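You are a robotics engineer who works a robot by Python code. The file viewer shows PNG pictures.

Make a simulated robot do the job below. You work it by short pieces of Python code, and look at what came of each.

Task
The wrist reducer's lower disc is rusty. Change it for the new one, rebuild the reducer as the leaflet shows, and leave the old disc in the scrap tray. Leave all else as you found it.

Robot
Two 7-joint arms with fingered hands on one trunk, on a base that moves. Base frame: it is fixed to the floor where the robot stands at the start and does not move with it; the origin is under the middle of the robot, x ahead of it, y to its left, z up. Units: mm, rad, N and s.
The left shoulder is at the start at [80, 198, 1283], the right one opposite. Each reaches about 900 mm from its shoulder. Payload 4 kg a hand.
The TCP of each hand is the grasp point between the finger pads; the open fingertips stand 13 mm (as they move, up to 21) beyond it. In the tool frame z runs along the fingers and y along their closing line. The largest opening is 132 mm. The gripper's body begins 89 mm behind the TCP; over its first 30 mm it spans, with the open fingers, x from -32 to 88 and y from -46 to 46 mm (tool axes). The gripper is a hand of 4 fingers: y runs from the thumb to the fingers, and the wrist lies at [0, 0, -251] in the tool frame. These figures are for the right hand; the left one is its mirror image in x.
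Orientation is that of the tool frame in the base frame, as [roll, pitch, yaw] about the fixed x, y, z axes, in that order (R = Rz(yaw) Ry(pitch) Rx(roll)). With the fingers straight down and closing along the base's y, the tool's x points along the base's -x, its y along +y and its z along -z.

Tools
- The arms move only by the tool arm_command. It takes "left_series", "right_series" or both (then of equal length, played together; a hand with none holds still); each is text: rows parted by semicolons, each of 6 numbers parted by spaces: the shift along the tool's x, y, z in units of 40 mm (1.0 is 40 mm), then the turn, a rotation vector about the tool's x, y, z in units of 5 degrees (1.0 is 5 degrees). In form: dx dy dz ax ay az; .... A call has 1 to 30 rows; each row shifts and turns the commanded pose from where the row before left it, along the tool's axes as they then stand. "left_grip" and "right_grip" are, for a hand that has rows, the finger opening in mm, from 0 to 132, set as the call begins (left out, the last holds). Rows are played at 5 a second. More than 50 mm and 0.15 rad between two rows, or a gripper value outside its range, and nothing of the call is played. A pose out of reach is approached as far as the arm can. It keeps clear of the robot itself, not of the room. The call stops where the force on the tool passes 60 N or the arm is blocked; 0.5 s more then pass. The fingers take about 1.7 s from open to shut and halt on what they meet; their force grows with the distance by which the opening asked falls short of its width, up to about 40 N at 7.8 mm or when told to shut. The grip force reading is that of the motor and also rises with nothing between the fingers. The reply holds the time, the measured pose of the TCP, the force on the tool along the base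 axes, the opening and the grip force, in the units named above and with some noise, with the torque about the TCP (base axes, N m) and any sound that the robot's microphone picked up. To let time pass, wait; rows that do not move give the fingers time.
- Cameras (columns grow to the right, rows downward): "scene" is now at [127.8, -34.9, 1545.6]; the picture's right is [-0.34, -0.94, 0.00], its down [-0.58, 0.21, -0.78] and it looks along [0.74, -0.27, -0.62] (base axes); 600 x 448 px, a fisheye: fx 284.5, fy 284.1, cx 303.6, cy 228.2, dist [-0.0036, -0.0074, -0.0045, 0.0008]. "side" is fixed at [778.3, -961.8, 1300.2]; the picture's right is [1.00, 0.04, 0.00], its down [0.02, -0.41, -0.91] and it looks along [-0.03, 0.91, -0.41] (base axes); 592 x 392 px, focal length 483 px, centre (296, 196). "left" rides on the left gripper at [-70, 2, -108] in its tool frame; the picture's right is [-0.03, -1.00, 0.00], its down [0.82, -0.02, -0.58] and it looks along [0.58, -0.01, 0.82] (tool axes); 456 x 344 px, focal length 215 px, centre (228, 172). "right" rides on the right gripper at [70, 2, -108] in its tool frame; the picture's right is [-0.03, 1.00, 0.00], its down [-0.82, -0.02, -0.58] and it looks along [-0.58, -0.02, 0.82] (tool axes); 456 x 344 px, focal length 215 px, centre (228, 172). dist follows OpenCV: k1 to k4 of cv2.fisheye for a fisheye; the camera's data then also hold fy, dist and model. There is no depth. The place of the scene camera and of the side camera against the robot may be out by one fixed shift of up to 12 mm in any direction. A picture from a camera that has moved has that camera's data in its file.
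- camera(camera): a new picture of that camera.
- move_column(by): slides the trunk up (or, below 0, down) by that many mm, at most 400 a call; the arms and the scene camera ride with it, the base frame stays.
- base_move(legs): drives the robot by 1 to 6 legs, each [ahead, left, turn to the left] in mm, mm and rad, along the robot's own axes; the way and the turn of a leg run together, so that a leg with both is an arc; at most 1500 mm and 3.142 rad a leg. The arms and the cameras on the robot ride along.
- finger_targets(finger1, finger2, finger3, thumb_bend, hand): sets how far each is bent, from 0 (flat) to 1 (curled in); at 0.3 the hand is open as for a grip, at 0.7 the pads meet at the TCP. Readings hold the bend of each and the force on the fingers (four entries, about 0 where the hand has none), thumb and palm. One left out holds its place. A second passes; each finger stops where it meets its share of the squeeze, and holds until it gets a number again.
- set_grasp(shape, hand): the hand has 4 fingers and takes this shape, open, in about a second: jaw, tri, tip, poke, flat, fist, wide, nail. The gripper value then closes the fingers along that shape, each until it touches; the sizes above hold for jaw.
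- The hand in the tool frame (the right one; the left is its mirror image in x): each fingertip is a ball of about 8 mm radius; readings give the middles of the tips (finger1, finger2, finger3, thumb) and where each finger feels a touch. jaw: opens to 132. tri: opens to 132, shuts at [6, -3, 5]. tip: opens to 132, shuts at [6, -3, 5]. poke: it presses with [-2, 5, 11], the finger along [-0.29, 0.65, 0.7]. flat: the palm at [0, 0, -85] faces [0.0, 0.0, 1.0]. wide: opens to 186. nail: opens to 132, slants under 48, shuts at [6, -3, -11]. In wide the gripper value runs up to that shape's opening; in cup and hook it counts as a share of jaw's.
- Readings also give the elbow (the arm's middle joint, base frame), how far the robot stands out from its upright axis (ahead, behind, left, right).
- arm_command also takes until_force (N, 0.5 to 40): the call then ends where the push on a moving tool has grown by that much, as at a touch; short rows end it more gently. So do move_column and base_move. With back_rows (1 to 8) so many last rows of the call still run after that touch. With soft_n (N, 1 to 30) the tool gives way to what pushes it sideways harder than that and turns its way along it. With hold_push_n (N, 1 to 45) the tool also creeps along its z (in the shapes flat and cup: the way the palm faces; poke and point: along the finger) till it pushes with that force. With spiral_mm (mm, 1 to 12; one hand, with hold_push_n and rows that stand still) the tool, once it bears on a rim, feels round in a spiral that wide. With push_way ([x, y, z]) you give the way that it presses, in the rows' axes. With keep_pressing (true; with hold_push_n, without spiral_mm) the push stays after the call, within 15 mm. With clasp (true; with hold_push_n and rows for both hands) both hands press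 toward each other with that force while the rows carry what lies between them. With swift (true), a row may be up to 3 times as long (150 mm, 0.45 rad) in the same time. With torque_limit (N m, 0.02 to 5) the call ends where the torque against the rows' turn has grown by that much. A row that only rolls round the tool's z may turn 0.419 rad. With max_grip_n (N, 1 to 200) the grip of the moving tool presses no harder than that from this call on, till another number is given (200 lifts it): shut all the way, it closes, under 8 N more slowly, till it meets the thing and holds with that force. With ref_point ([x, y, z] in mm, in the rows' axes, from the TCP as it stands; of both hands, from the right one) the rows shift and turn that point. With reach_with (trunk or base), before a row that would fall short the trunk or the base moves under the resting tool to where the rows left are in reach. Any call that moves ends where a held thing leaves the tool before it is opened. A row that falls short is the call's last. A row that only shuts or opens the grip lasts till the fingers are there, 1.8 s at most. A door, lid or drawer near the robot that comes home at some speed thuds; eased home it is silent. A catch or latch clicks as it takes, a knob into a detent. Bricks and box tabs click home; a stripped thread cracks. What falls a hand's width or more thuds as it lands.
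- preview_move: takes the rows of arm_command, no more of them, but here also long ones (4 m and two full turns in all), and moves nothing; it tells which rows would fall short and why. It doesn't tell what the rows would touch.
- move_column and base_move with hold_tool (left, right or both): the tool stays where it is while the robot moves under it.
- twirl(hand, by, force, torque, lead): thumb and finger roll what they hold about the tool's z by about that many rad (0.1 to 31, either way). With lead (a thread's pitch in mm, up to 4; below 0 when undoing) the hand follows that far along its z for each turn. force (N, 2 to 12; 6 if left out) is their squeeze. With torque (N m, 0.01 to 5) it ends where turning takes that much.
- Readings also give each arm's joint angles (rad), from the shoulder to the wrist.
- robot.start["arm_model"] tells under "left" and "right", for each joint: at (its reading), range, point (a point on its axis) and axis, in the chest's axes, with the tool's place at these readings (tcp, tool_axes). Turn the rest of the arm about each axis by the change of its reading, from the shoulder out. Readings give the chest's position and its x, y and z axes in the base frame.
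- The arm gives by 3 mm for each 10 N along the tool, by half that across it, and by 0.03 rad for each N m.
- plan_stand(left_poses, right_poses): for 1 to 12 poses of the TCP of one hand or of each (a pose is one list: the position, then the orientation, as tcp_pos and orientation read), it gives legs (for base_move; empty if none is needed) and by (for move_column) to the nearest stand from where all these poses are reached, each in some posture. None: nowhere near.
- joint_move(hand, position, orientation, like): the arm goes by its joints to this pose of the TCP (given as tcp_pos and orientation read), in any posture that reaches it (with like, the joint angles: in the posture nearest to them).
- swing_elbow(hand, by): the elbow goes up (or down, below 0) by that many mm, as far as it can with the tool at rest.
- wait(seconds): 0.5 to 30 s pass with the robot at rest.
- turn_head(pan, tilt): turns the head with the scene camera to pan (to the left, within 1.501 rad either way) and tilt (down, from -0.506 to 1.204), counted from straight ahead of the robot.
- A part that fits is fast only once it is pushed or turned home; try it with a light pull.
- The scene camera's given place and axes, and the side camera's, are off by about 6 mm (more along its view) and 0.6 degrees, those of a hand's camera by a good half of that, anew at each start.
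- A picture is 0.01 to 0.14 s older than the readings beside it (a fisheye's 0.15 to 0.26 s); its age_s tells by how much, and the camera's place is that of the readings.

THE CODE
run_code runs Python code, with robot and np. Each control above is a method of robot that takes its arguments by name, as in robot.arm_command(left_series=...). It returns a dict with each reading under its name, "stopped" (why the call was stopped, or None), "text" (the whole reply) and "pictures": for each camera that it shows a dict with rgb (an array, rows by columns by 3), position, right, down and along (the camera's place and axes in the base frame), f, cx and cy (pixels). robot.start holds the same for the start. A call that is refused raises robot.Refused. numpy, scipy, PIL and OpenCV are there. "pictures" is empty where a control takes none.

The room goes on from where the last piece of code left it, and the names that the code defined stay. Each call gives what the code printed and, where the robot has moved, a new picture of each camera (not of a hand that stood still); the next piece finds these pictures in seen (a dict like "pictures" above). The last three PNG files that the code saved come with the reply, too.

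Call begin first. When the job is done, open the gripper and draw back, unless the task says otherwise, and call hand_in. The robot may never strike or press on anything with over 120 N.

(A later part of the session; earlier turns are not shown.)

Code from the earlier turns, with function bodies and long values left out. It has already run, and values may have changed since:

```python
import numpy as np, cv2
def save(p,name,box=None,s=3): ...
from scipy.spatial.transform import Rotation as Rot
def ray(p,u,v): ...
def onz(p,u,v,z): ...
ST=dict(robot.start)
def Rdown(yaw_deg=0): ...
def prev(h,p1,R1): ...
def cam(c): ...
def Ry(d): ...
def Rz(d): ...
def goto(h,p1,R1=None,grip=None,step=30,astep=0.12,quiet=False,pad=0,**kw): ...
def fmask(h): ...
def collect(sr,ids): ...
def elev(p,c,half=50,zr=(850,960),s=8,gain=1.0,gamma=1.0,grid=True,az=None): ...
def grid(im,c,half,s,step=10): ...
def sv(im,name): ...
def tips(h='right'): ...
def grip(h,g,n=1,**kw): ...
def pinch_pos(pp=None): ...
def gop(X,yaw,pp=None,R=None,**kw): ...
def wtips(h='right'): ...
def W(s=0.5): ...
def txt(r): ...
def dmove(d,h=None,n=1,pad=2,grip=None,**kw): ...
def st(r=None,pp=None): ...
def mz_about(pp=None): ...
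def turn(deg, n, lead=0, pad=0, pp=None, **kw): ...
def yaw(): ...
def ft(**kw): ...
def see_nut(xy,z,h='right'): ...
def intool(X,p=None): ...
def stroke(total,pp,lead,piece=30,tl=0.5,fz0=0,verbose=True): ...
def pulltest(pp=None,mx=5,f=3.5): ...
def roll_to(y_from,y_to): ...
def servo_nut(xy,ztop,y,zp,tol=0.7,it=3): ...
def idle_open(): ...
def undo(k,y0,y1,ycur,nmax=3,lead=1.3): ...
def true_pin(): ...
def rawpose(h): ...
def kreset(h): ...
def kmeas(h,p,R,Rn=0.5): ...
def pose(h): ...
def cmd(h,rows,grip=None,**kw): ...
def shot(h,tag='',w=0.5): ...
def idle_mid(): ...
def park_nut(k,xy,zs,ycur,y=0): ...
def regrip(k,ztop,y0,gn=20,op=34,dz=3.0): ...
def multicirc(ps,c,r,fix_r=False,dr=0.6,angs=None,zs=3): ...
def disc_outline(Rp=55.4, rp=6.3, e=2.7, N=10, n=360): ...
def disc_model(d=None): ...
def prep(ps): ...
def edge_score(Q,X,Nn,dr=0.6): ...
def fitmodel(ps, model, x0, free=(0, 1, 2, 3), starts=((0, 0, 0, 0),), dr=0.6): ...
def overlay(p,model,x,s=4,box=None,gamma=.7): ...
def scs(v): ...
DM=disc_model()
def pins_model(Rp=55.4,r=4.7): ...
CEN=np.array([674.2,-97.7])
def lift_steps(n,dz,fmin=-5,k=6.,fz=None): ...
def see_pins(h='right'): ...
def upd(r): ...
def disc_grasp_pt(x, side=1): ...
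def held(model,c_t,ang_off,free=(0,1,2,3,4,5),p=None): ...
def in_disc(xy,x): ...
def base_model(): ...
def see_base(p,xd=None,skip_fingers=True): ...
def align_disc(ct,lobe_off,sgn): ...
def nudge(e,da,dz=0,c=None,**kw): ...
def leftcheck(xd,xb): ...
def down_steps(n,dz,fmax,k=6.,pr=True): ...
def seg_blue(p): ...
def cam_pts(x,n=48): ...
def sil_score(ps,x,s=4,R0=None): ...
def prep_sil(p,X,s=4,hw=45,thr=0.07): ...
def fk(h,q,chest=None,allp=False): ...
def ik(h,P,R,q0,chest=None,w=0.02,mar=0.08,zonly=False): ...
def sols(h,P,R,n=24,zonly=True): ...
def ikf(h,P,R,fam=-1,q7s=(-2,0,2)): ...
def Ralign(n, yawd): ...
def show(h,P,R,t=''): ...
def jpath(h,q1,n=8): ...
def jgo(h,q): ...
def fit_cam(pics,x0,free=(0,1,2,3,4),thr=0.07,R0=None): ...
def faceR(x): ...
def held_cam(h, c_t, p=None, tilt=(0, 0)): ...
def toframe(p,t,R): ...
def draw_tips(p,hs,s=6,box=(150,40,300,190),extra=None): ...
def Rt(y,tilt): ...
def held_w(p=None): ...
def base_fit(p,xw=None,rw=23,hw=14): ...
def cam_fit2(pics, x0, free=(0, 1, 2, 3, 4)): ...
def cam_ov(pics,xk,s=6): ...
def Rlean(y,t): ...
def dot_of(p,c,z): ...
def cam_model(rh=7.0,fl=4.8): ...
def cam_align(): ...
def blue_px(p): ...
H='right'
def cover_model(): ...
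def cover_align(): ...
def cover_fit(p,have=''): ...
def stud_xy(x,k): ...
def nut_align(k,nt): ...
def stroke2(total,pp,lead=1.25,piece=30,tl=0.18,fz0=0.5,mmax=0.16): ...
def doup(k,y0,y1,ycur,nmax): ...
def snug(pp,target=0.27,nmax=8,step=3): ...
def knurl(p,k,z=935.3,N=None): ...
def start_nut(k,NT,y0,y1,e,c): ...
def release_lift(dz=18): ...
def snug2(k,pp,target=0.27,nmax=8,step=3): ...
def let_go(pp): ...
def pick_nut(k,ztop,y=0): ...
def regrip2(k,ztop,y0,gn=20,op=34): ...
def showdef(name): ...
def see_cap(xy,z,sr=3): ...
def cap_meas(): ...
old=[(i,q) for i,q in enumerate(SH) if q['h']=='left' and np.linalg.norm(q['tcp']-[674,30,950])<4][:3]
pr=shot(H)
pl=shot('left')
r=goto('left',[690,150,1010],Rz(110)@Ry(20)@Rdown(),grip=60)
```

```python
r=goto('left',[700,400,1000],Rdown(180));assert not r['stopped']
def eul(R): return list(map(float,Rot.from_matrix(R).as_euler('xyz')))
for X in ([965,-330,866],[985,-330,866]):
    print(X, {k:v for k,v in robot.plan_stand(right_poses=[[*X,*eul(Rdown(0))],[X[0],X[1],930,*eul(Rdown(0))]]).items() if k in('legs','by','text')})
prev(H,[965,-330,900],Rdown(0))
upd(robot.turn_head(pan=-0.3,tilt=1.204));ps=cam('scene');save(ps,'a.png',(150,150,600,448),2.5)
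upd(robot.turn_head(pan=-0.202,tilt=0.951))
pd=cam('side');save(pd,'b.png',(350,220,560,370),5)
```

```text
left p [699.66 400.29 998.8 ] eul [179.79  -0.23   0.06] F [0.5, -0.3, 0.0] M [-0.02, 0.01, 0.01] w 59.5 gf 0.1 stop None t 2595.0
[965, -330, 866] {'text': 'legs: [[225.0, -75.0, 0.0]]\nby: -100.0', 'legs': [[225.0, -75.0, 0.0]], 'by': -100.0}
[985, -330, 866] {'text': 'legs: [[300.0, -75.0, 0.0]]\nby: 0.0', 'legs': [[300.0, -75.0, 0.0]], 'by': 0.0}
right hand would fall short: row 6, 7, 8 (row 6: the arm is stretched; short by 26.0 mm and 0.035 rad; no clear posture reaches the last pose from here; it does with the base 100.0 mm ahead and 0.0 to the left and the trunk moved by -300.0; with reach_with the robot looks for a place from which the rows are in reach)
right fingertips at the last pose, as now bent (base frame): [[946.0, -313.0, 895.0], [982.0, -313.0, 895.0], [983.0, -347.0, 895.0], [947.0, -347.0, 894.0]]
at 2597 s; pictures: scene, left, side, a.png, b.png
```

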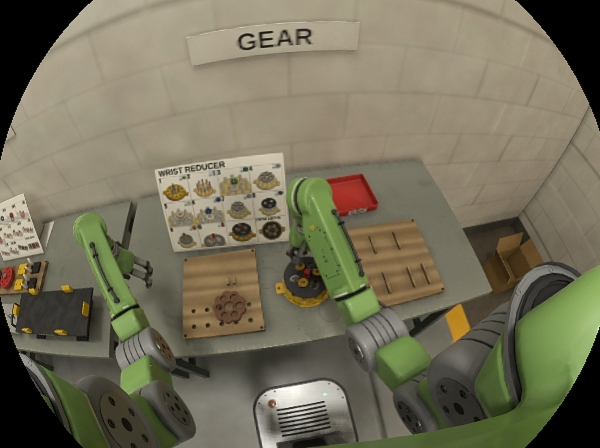

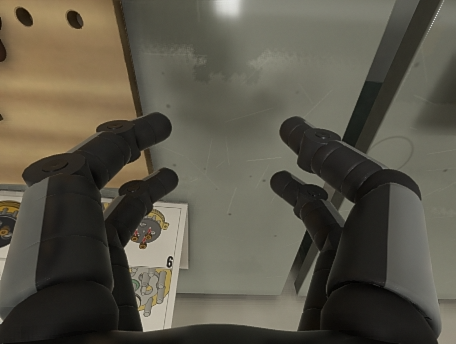

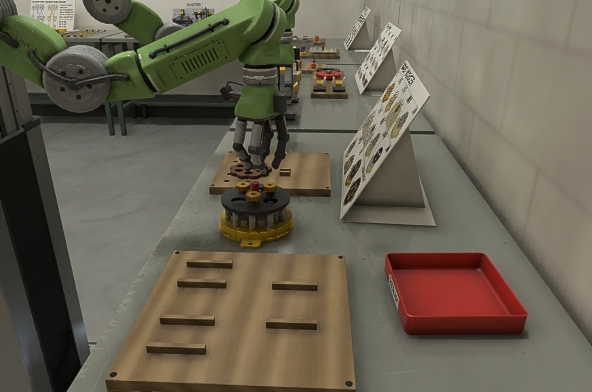

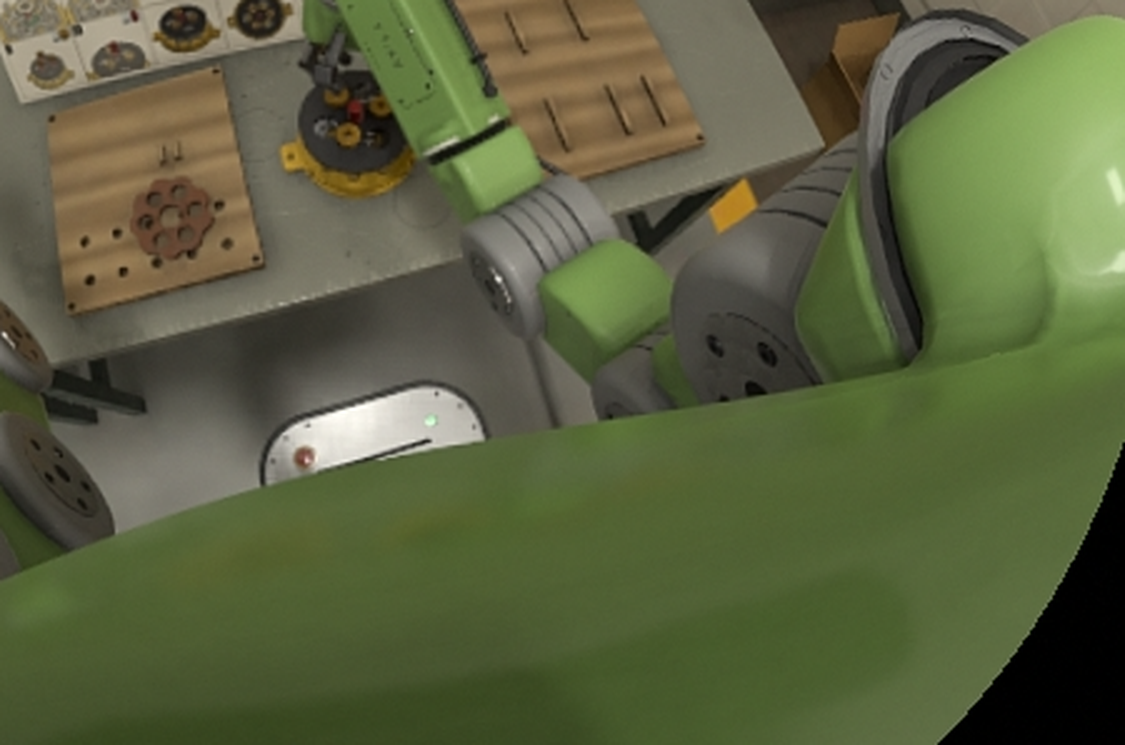

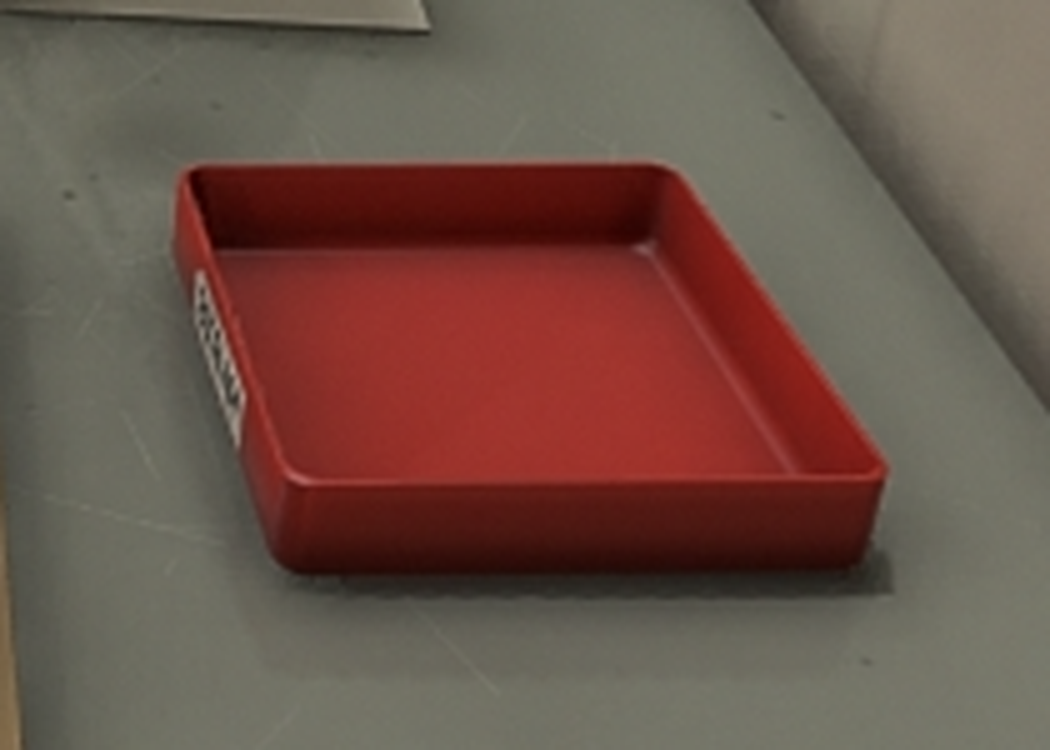

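```python
def sp(u,v): return (350+u/5,220+v/5)
for z in (876,882):
    print(z,[onz(pd,*sp(u,v),z)[:2].round(0).tolist() for u,v in ((185,163),(675,163),(893,478),(283,487))])
print('bottom',[onz(pd,*sp(u,v),851)[:2].round(0).tolist() for u,v in ((275,573),(870,570))])
# column front edge
for u,v in ((58,135),(64,180),(76,270),(88,350)):
    o,d=ray(pd,u,v);print([(o+d*(y-o[1])/d[1]).round(0).tolist() for y in (-80,0,80)])
print('table edge',[onz(pd,u,v,851).round(0).tolist() for u,v in ((90,345),(150,245),(200,180))])
save(pd,'a.png',(0,0,300,392),3)
ps=cam('scene')
print('base top front',[onz(ps,u,v,z).round(0).tolist() for z in (200,300) for u,v in ((300,381),(255,410),(350,400))])
print('feet',[onz(ps,u,v,30).round(0).tolist() for u,v in ((208,375),(422,343),(188,378))])
```

```text
876 [[906.0, -251.0], [1072.0, -245.0], [1079.0, -412.0], [910.0, -422.0]]
882 [[904.0, -261.0], [1068.0, -255.0], [1074.0, -420.0], [908.0, -430.0]]
bottom [[909.0, -428.0], [1074.0, -420.0]]
[[285.0, -80.0, 1023.0], [240.0, 0.0, 998.0], [195.0, 80.0, 973.0]]
[[278.0, -80.0, 929.0], [232.0, 0.0, 895.0], [187.0, 80.0, 861.0]]
[[261.0, -80.0, 715.0], [215.0, 0.0, 662.0], [168.0, 80.0, 608.0]]
[[248.0, -80.0, 489.0], [199.0, 0.0, 415.0], [151.0, 80.0, 341.0]]
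table edge [[483.0, -464.0, 851.0], [480.0, -198.0, 851.0], [504.0, 117.0, 851.0]]
base top front [[433.0, -24.0, 200.0], [321.0, 222.0, 200.0], [279.0, -241.0, 200.0], [425.0, -23.0, 300.0], [320.0, 206.0, 300.0], [282.0, -226.0, 300.0]]
feet [[556.0, 490.0, 30.0], [477.0, -780.0, 30.0], [547.0, 617.0, 30.0]]
at 2597 s; pictures: a.png
```

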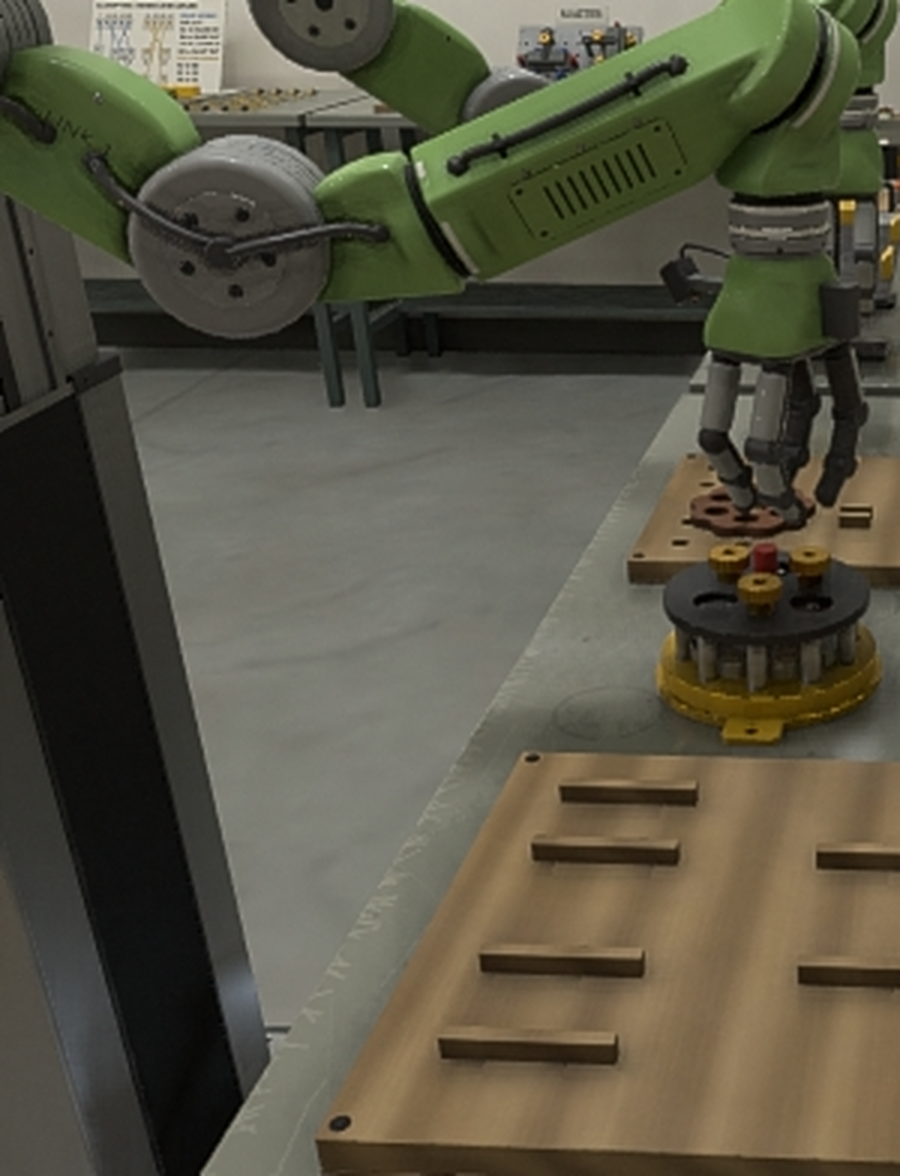

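```python
r=dmove([0,0,15],n=1,pad=0)
upd(robot.set_grasp(shape='jaw',hand='right'))
PP=np.array([0,0,5.])
r=gop([660,20,995],-10,quiet=True,grip=106,max_grip_n=18);assert not r['stopped']
OLDx=np.array([633.7,146.1,881.5,88.6,0,0])
r=gop([*disc_grasp_pt(OLDx),960],-1.4,quiet=True);assert not r['stopped']
r=gop([*disc_grasp_pt(OLDx),915],-1.4,quiet=True,pad=2);st(r)
p=shot(H);x,s=fitmodel([p],DM,OLDx,free=(0,1,3),starts=((0,0,0,0),(2,0,0,0),(-2,0,0,0),(0,2,0,0),(0,-2,0,0)));print(x,s,tips())
sv(overlay(p,DM,x,5),'a.png')
```

```text
pin [633.15 142.57 914.86] F [0.47, 0.13, -0.24] M [-0.02, -0.02, 0.0] w 105.6 ff [0.0, 0.0, 0.0, 0.1, 0.1, 0.0]  
[633.17 146.88 881.5   88.75   0.     0.  ] 1.31 [[ 17.5  60.5   4.9]
 [-18.3  60.5   5.5]
 [-17.3 -60.    5.9]
 [ 17.8 -60.3   4.9]]
at 2604 s; pictures: scene, right, side, a.png
```

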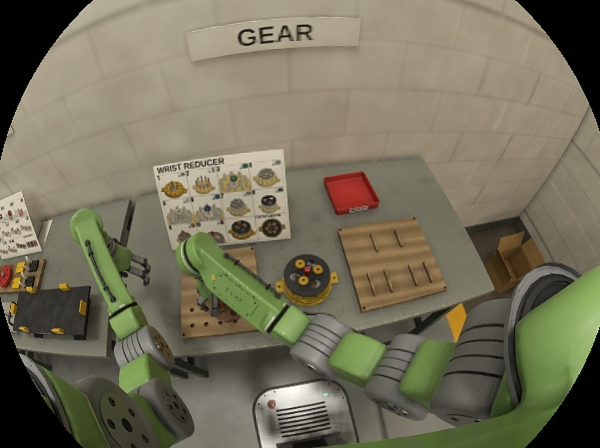

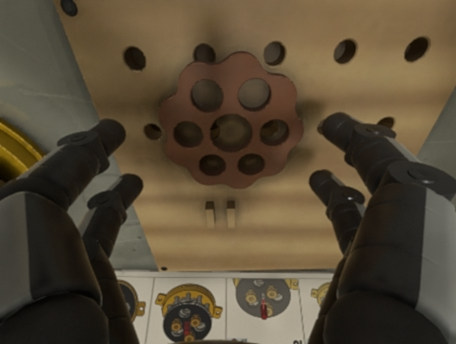

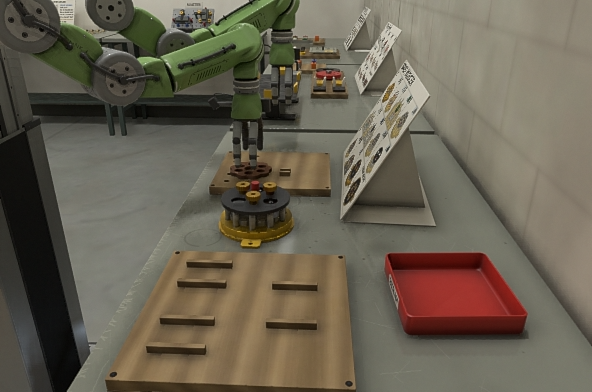

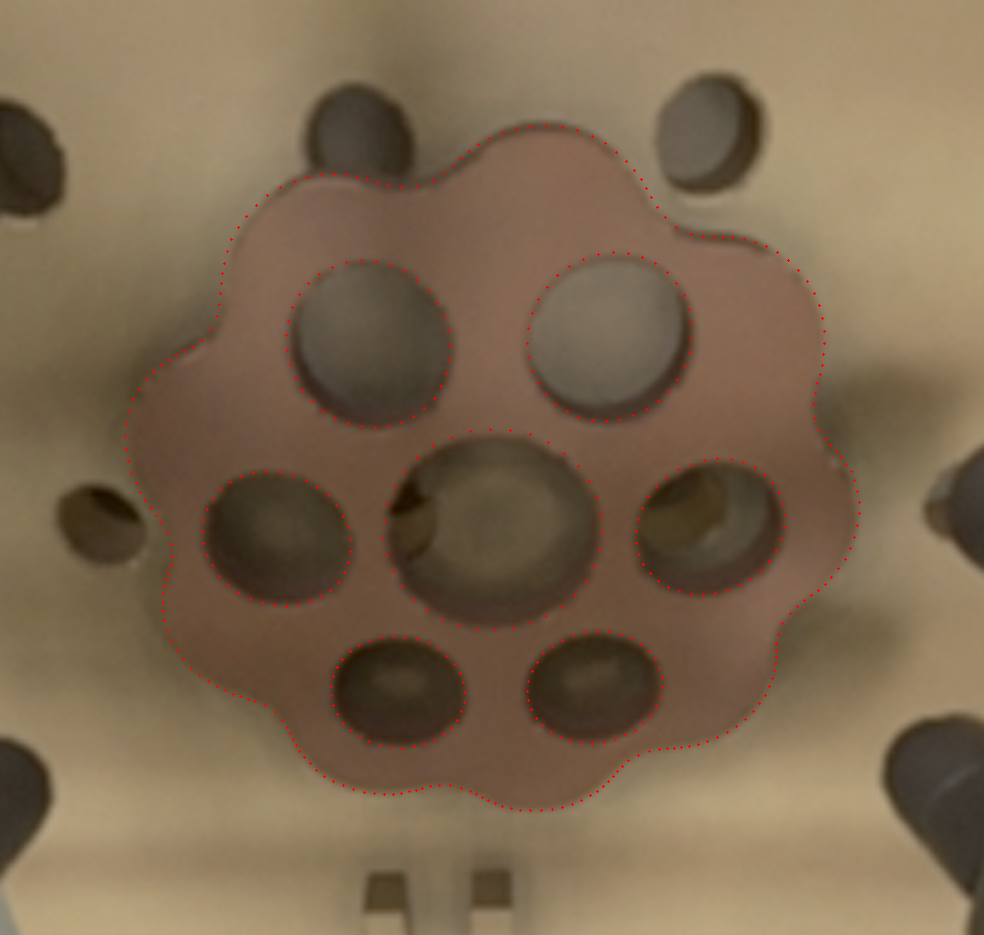

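```python
r=gop([*disc_grasp_pt(x),893],x[3]-90,quiet=True,step=6,pad=1);st(r)
p=shot(H);x,s=fitmodel([p],DM,x,free=(0,1,3));print(x,s,intool(x[:3]),x[3]-yaw())
r=gop([*disc_grasp_pt(x),877],x[3]-90,step=1,until_force=2,quiet=True);st(r)
r=W();st(r)
p=shot(H);x,s=fitmodel([p],DM,x,free=(0,1,3));print(x,s,intool(x[:3]),x[3]-yaw())
save(p,'a.png',(78,30,378,270),4)
```

```text
pin [632.86 143.72 893.4 ] F [0.2, 0.6, 0.2] M [0.04, 0.01, -0.02] w 105.6 ff [0.0, 0.0, 0.1, 0.1, 0.1, 0.0]  
[631.88 146.49 881.5   88.67   0.     0.  ] 1.23 [ 1.21  2.66 17.18] 89.90806787808772
right p [632.8 143.4 884.8] eul [179.97   0.   178.82] F [-0.5, -0.4, -0.2] M [-0.01, 0.02, 0.02] w 105.6 gf 0.0 stop stopped in row 17 (right hand): the force on the tool changed by as much as was asked; the commanded pose now lies on the row's line, as far along as the tool got t 2610.2
pin [632.8 143.4 879.8] F [-0.5, -0.4, -0.2] M [-0.01, 0.02, 0.02] w 105.6 ff [0.1, 0.1, 0.0, 0.0, 0.0, 0.2] stopped in row 17 (right hand): the force on the tool changed by as much as was asked; the commanded pose now lies on the row's line, as far along as the tool got 
pin [632.8 143.4 879.8] F [-0.35, -0.03, -0.15] M [0.02, 0.04, 0.0] w 105.6 ff [0.1, 0.1, 0.1, 0.1, 0.0, 0.1]  
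[633.4  146.39 881.5   88.39   0.     0.  ] 1.41 [-1.05  3.25  2.7 ] 89.54147114249712
at 2611 s; pictures: scene, right, side, a.png
```

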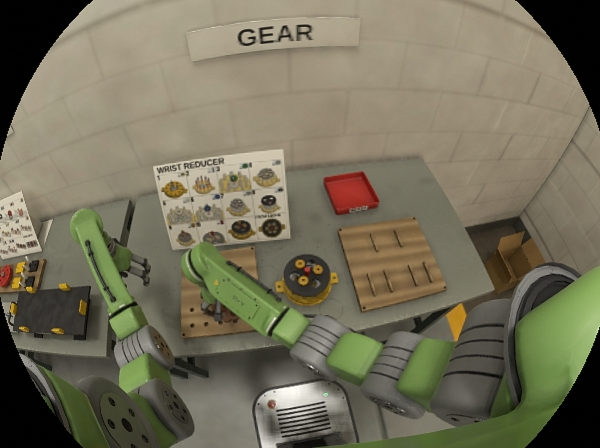

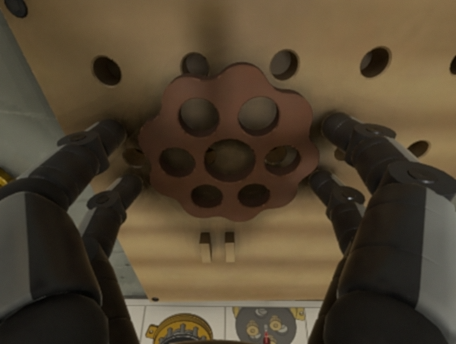

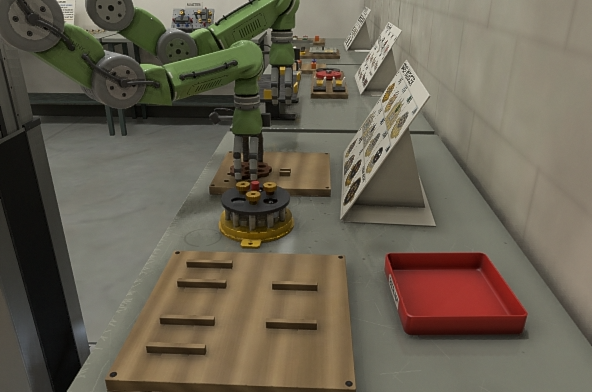

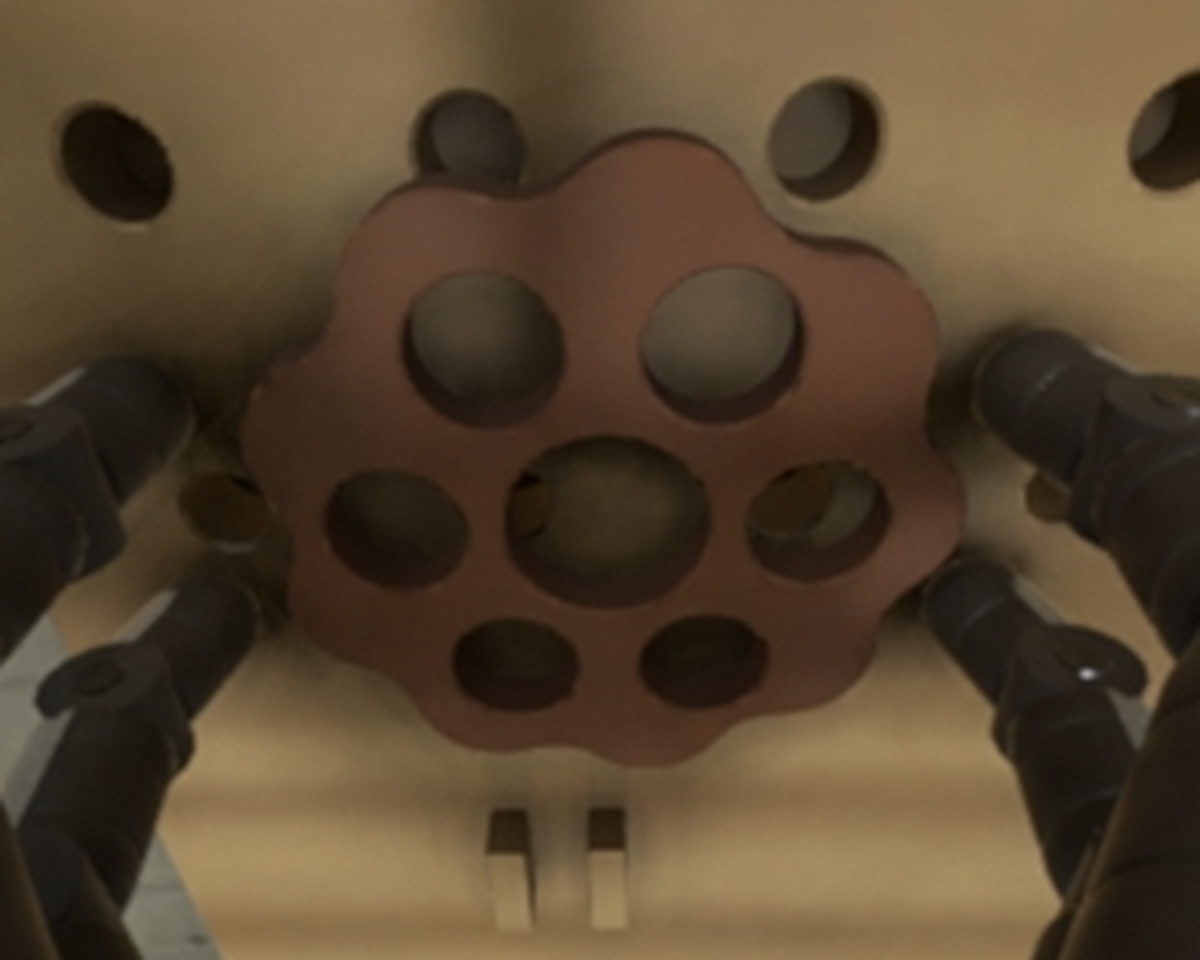

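```python
r=dmove([0.8,0,-0.6],pad=2);st(r)
r=grip(H,70,n=8,max_grip_n=20);st(r);print(tips(),r.get('right_touch'))
r=dmove([0,0,6],n=5,pad=3);st(r);print(r.get('right_touch'))
h_=held(DM,[0,2.8,1.7],90);print(h_[:4])
r=W(2);st(r);h_=held(DM,h_[0],90);print(h_[:4],r.get('right_touch'))
sv(overlay(h_[5],DM,h_[4],5),'a.png')
```

```text
pin [632.98 143.18 878.56] F [0.26, 0.16, 1.38] M [-0.05, -0.05, -0.04] w 105.6 ff [0.1, 0.2, 1.0, 0.1, 0.1, 0.1]  
pin [633.66 143.11 878.88] F [0.49, 0.3, 3.24] M [0.08, -0.52, 0.3] w 73.2 ff [19.2, 13.3, 14.5, 0.0, 17.7, 0.0]  
[[ 17.8  46.    4.9]
 [-18.1  38.9   5.5]
 [-18.  -43.3   5.5]
 [ 18.7 -49.5   5.6]] [[18.3, 44.2, 4.9], [-18.2, 36.7, 5.0], [-17.7, -41.3, 5.6], [19.1, -46.9, 4.6]]
pin [634.91 143.31 888.8 ] F [0.62, 0.43, 10.38] M [0.22, 0.12, 0.1] w 72.4 ff [6.5, 0.0, 0.1, 0.1, 0.0, 0.0] stopped in row 8 (right hand): the held thing left the tool; the commanded pose is now the measured one 
[[18.3, 43.1, 13.2], None, None, None]
(array([-0.69,  4.37,  1.39]), np.float64(86.85895991121583), array([-0.48,  0.13]), np.float64(0.66))
pin [634.36 143.85 888.67] F [-0.44, 0.43, 2.89] M [-0.07, 0.03, -0.03] w 68.3 ff [1.5, 0.0, 0.1, 0.0, 2.5, 0.1]  
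(array([-0.81,  2.69,  0.77]), np.float64(84.01873912403977), array([2.55, 2.69]), np.float64(0.67)) [[14.5, 43.8, 14.5], None, None, [18.0, -44.4, 13.3]]
at 2620 s; pictures: scene, right, side, a.png
```

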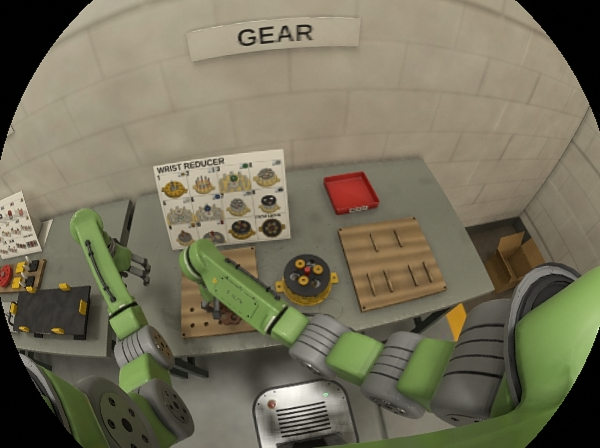

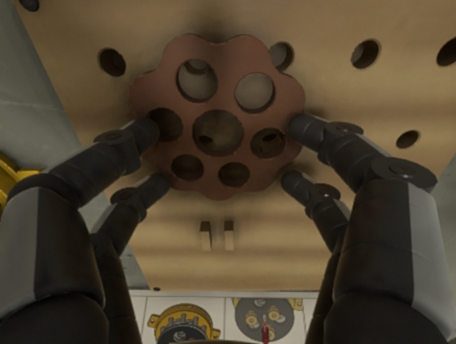

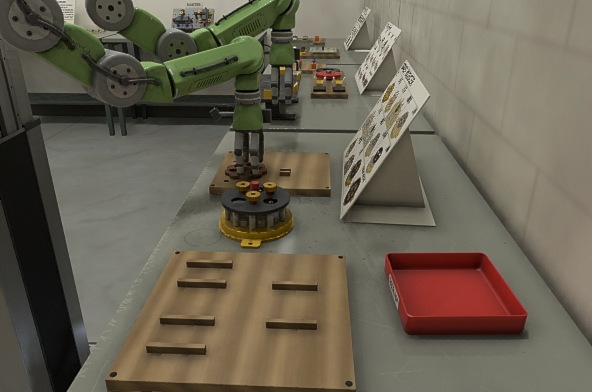

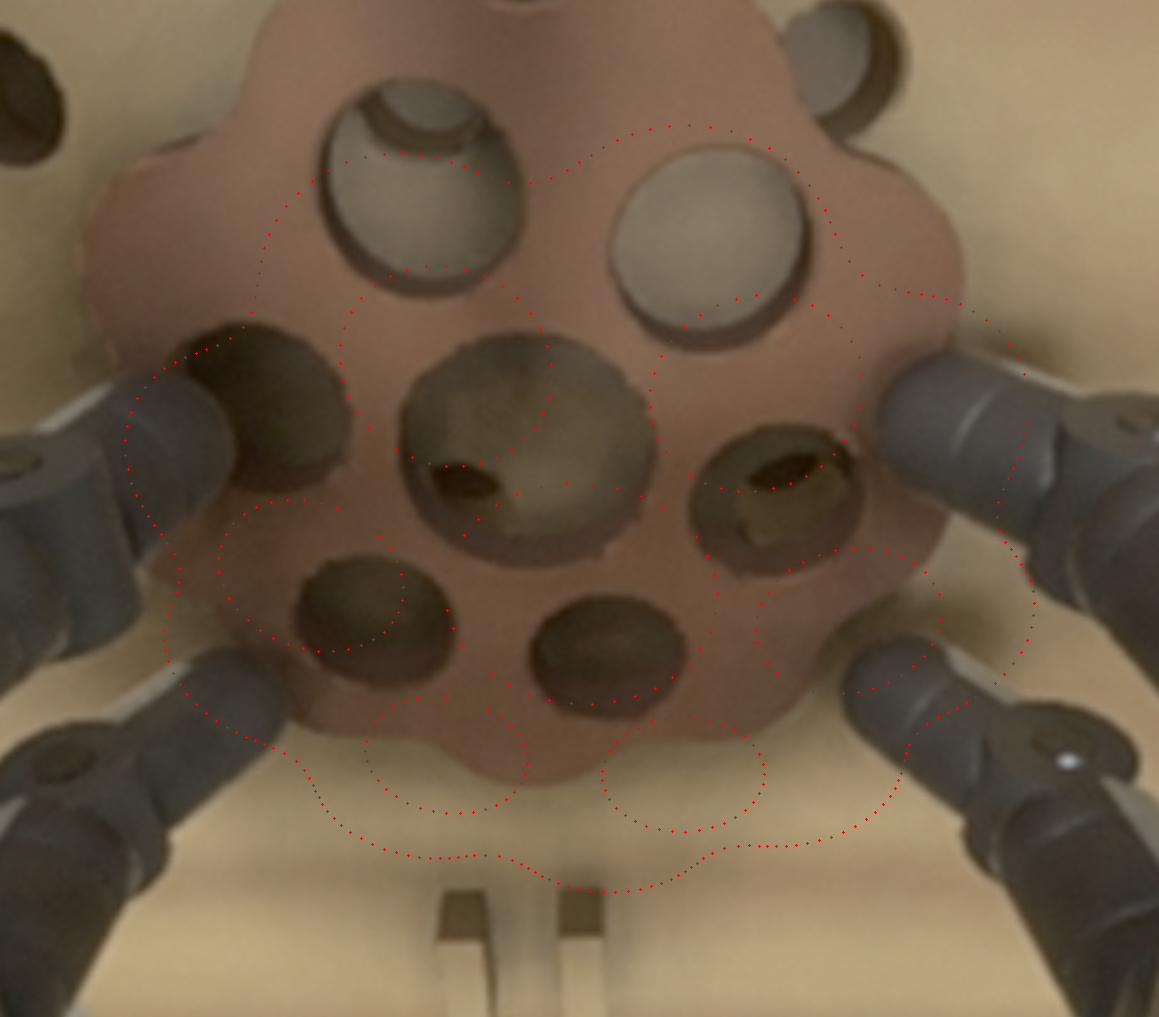

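```python
r=dmove([0,0,12],n=3,pad=1);st(r)
r=grip(H,108,n=6);st(r)
p1=shot(H)
best=None
for a in (70,78,86,94,100):
    for dx,dy in ((-12,-4),(-16,-4),(-8,-4),(-12,-8),(-12,0)):
        xx,s=fitmodel([p1],DM,[633.4+dx,146.4+dy,881.5,a],free=(0,1,3))
        if best is None or s>best[1]: best=(xx,s)
x,s=best;print(x,s,fitmodel([p1],DM,x,free=(0,1,2,3,4,5)))
sv(overlay(p1,DM,x,4),'a.png')
print(DM[0].shape, np.linalg.norm(DM[0][:,:2],axis=1).max())
pd=cam('side');sv(elev(pd,x[:2],70,(850,920),s=7,gamma=.7),'b.png')
```

```text
pin [634.54 143.7  900.31] F [-1.0, -0.7, 0.9] M [-0.01, 0.03, 0.02] w 70.3 ff [0.0, 0.0, 0.0, 0.0, 0.0, 0.1]  
pin [634.59 143.7  900.1 ] F [-0.24, -0.11, -0.14] M [0.01, -0.02, 0.01] w 107.7 ff [0.0, 0.1, 0.1, 0.0, 0.0, 0.1]  
[622.59 141.05 881.5   76.34   0.     0.  ] 1.31 (array([622.67, 141.04, 881.23,  76.32,  -0.04,  -0.32]), np.float64(1.31))
(468, 2) 52.0007919065499
at 2623 s; pictures: scene, right, side, a.png, b.png
```

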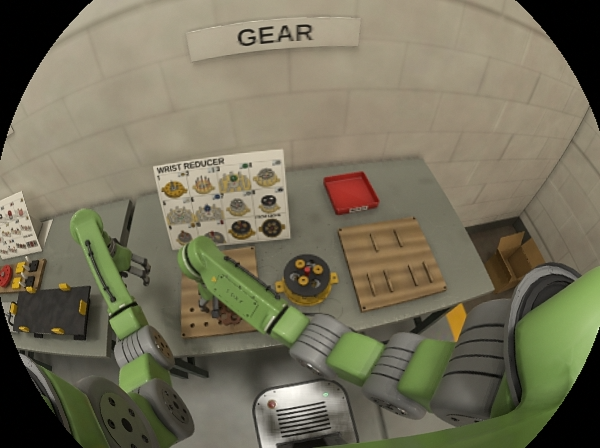

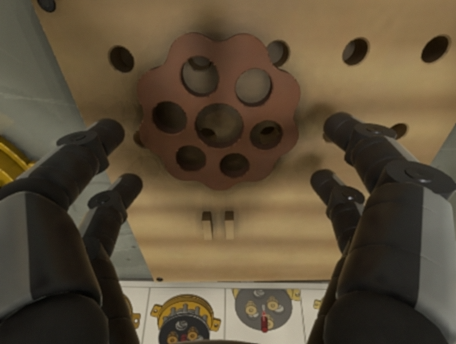

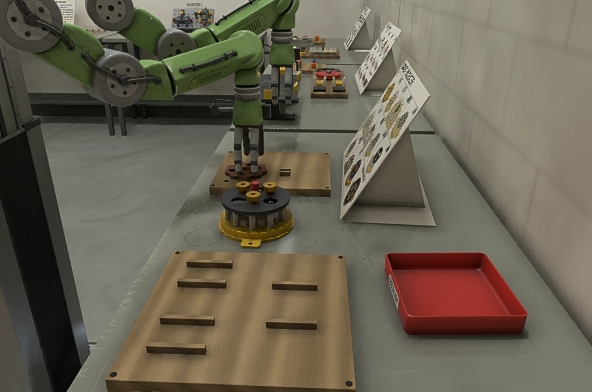

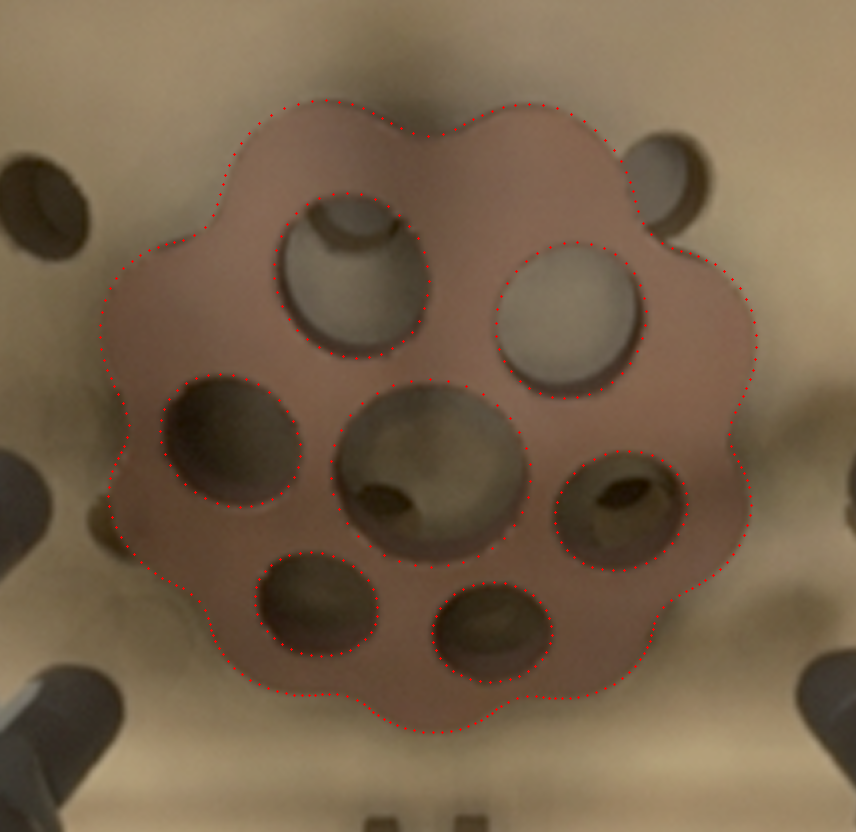

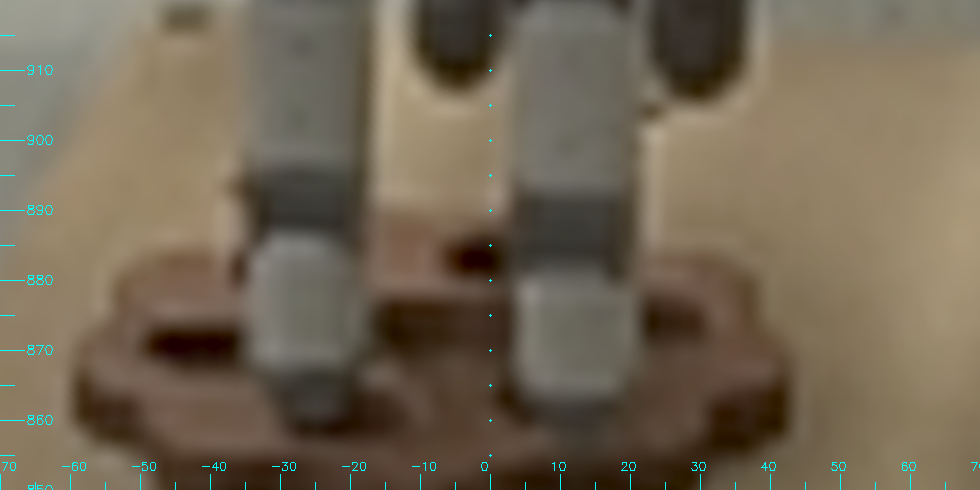

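```python
r=gop([*disc_grasp_pt(x),893],x[3]-90,quiet=True,step=6,pad=1)
p=shot(H);x,s=fitmodel([p],DM,x,free=(0,1,3));print(x,s,intool(x[:3]),x[3]-yaw())
r=gop([*disc_grasp_pt(x),883],x[3]-90,step=2,until_force=2,quiet=True);st(r)
for i in range(3):
    p=shot(H);x,s=fitmodel([p],DM,x,free=(0,1,3));ct=intool(x[:3]);print(x,s,ct,x[3]-yaw())
    e=np.array([ct[0],ct[1]-3.0,0])
    if np.linalg.norm(e)<0.6: break
    r=dmove(pose(H)[1]@e,pad=1)
r=grip(H,100,n=4);st(r)
for i in range(10):
    r=dmove([0,0,-0.6],pad=2);st(r)
    if ST[H+'_mean force'][2]>0.8 or max(ST[H+'_finger forces'])>0.5: break
p=shot(H);x,s=fitmodel([p],DM,x,free=(0,1,3));print(x,s,intool(x[:3]),x[3]-yaw(),fitmodel([p],DM,x,free=(0,1,2,3)));print(tips(),r.get('right_touch'))
sv(overlay(p,DM,x,4,box=(80,40,380,250)),'a.png')
```

```text
[622.32 140.54 881.5   76.12   0.     0.  ] 1.32 [ 0.22  2.31 16.29] 89.74199908376522
pin [621.75 137.45 882.78] F [0.9, -0.6, -0.7] M [0.01, 0.06, -0.02] w 107.7 ff [0.1, 0.1, 0.1, 0.0, 0.0, 0.0]  
[622.16 140.73 881.5   76.1    0.     0.  ] 1.36 [0.32 3.47 6.38] 89.96263869448072
pin [621.71 137.33 882.75] F [0.21, -0.12, 0.24] M [0.01, 0.0, -0.01] w 101.5 ff [0.0, 0.0, 0.2, 0.0, 0.1, 0.0]  
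pin [621.71 137.33 882.15] F [0.09, -0.12, -0.21] M [0.02, 0.02, 0.0] w 100.7 ff [0.0, 0.0, 0.1, 0.0, 0.1, 0.0]  
pin [621.73 137.27 881.9 ] F [-0.03, 0.36, 0.04] M [0.0, 0.01, 0.04] w 100.7 ff [0.1, 0.0, 0.0, 0.0, 0.0, 0.0]  
pin [621.55 137.4  881.41] F [-0.27, -0.04, -0.03] M [-0.02, 0.02, 0.03] w 100.7 ff [0.0, 0.0, 0.0, 0.0, 0.0, 0.1]  
pin [621.79 137.33 880.92] F [-0.18, -0.14, -0.24] M [-0.01, 0.03, 0.01] w 100.7 ff [0.0, 0.1, 0.0, 0.1, 0.1, 0.0]  
pin [621.82 137.39 879.99] F [0.0, 0.29, 0.35] M [0.01, 0.01, 0.04] w 100.7 ff [0.0, 0.0, 0.0, 0.1, 0.0, 0.0]  
pin [621.82 137.39 879.39] F [-0.06, -0.24, 0.11] M [-0.03, 0.01, -0.04] w 100.7 ff [0.0, 0.0, 0.1, 0.0, 0.1, 0.1]  
pin [621.68 137.43 878.99] F [0.34, -0.09, 0.28] M [0.03, -0.01, 0.0] w 100.7 ff [0.1, 0.0, 0.0, 0.0, 0.0, 0.1]  
pin [621.68 137.43 878.39] F [0.33, -0.15, 1.53] M [-0.06, 0.0, -0.03] w 100.7 ff [0.1, 0.3, 1.0, 0.1, 0.1, 0.0]  
[622.39 140.91 881.5   76.19   0.     0.  ] 1.35 [0.06 3.66 1.93] 90.01226204866798 (array([622.95, 140.75, 880.31,  76.12,   0.  ,   0.  ]), np.float64(1.44))
[[ 18.5  57.5   5.1]
 [-18.9  57.7   5.1]
 [-17.7 -58.1   5. ]
 [ 17.3 -58.5   5.7]] [None, [-17.2, 62.5, 13.7], [-17.2, -62.3, 14.6], None]
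at 2634 s; pictures: scene, right, side, a.png
```

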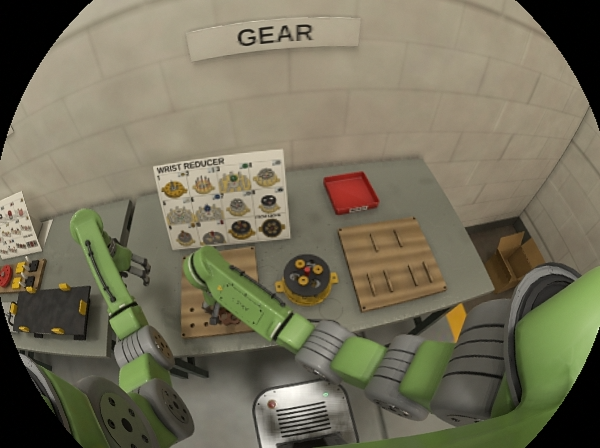

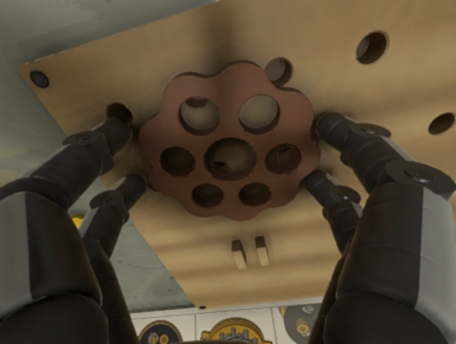

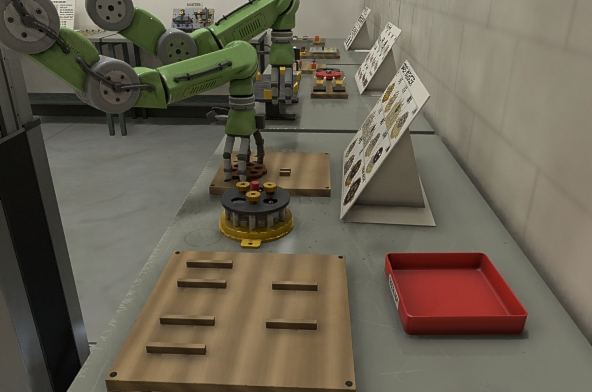

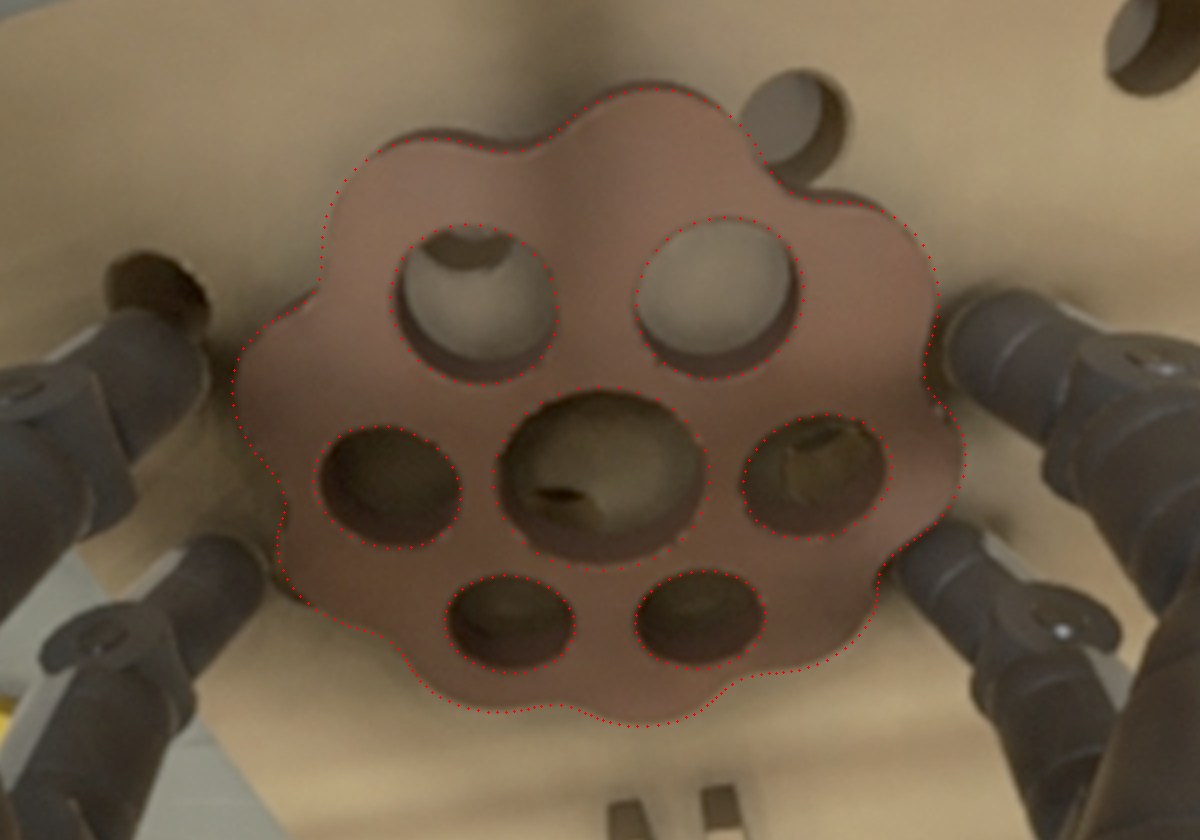

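```python
r=dmove([0,0,0.3],pad=1)
for i in range(3):
    r=grip(H,70,n=5,max_grip_n=5);st(r);print(tips().tolist(),r.get('right_touch'))
p=shot(H);x2,s=fitmodel([p],DM,[x[0],x[1],880.5,x[3]],free=(0,1,2,3));print(x2,s,intool(x2[:3]),x2[3]-yaw())
sv(overlay(p,DM,x2,4,box=(80,40,380,250)),'a.png')
```

```text
pin [623.61 137.39 881.15] F [1.21, -0.2, 2.2] M [0.02, -0.02, 0.01] w 74.8 ff [5.6, 2.7, 4.4, 0.0, 4.9, 0.0]  
[[17.5, 47.8, 5.1], [-17.7, 41.2, 5.1], [-18.3, -42.0, 4.5], [19.0, -47.6, 5.6]] [[18.7, 46.2, 5.7], [-17.3, 39.2, 5.6], [-17.8, -39.7, 5.9], [19.1, -46.1, 6.2]]
pin [623.61 137.39 881.15] F [2.34, -1.96, 5.68] M [0.01, 0.02, -0.02] w 74.8 ff [6.0, 2.8, 5.1, 0.0, 5.3, 0.0]  
[[17.5, 47.8, 5.1], [-17.7, 41.2, 5.1], [-18.3, -42.0, 4.5], [19.0, -47.6, 5.6]] [[18.6, 46.6, 6.3], [-18.0, 38.5, 6.3], [-17.6, -39.8, 5.6], [19.6, -46.7, 5.6]]
pin [623.61 137.39 881.15] F [2.08, -2.44, 5.59] M [-0.01, 0.0, -0.01] w 74.8 ff [5.9, 2.9, 5.2, 0.0, 5.3, 0.1]  
[[17.5, 47.8, 5.1], [-17.7, 41.2, 5.1], [-18.3, -42.0, 4.5], [19.0, -47.6, 5.6]] [[18.9, 46.1, 6.5], [-18.8, 38.6, 6.6], [-17.7, -39.9, 6.1], [19.0, -46.3, 6.2]]
[620.87 142.56 878.08  76.41   0.     0.  ] 0.71 [3.66 4.76 8.27] 90.22437894651546
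at 2640 s; pictures: scene, right, side, a.png
```

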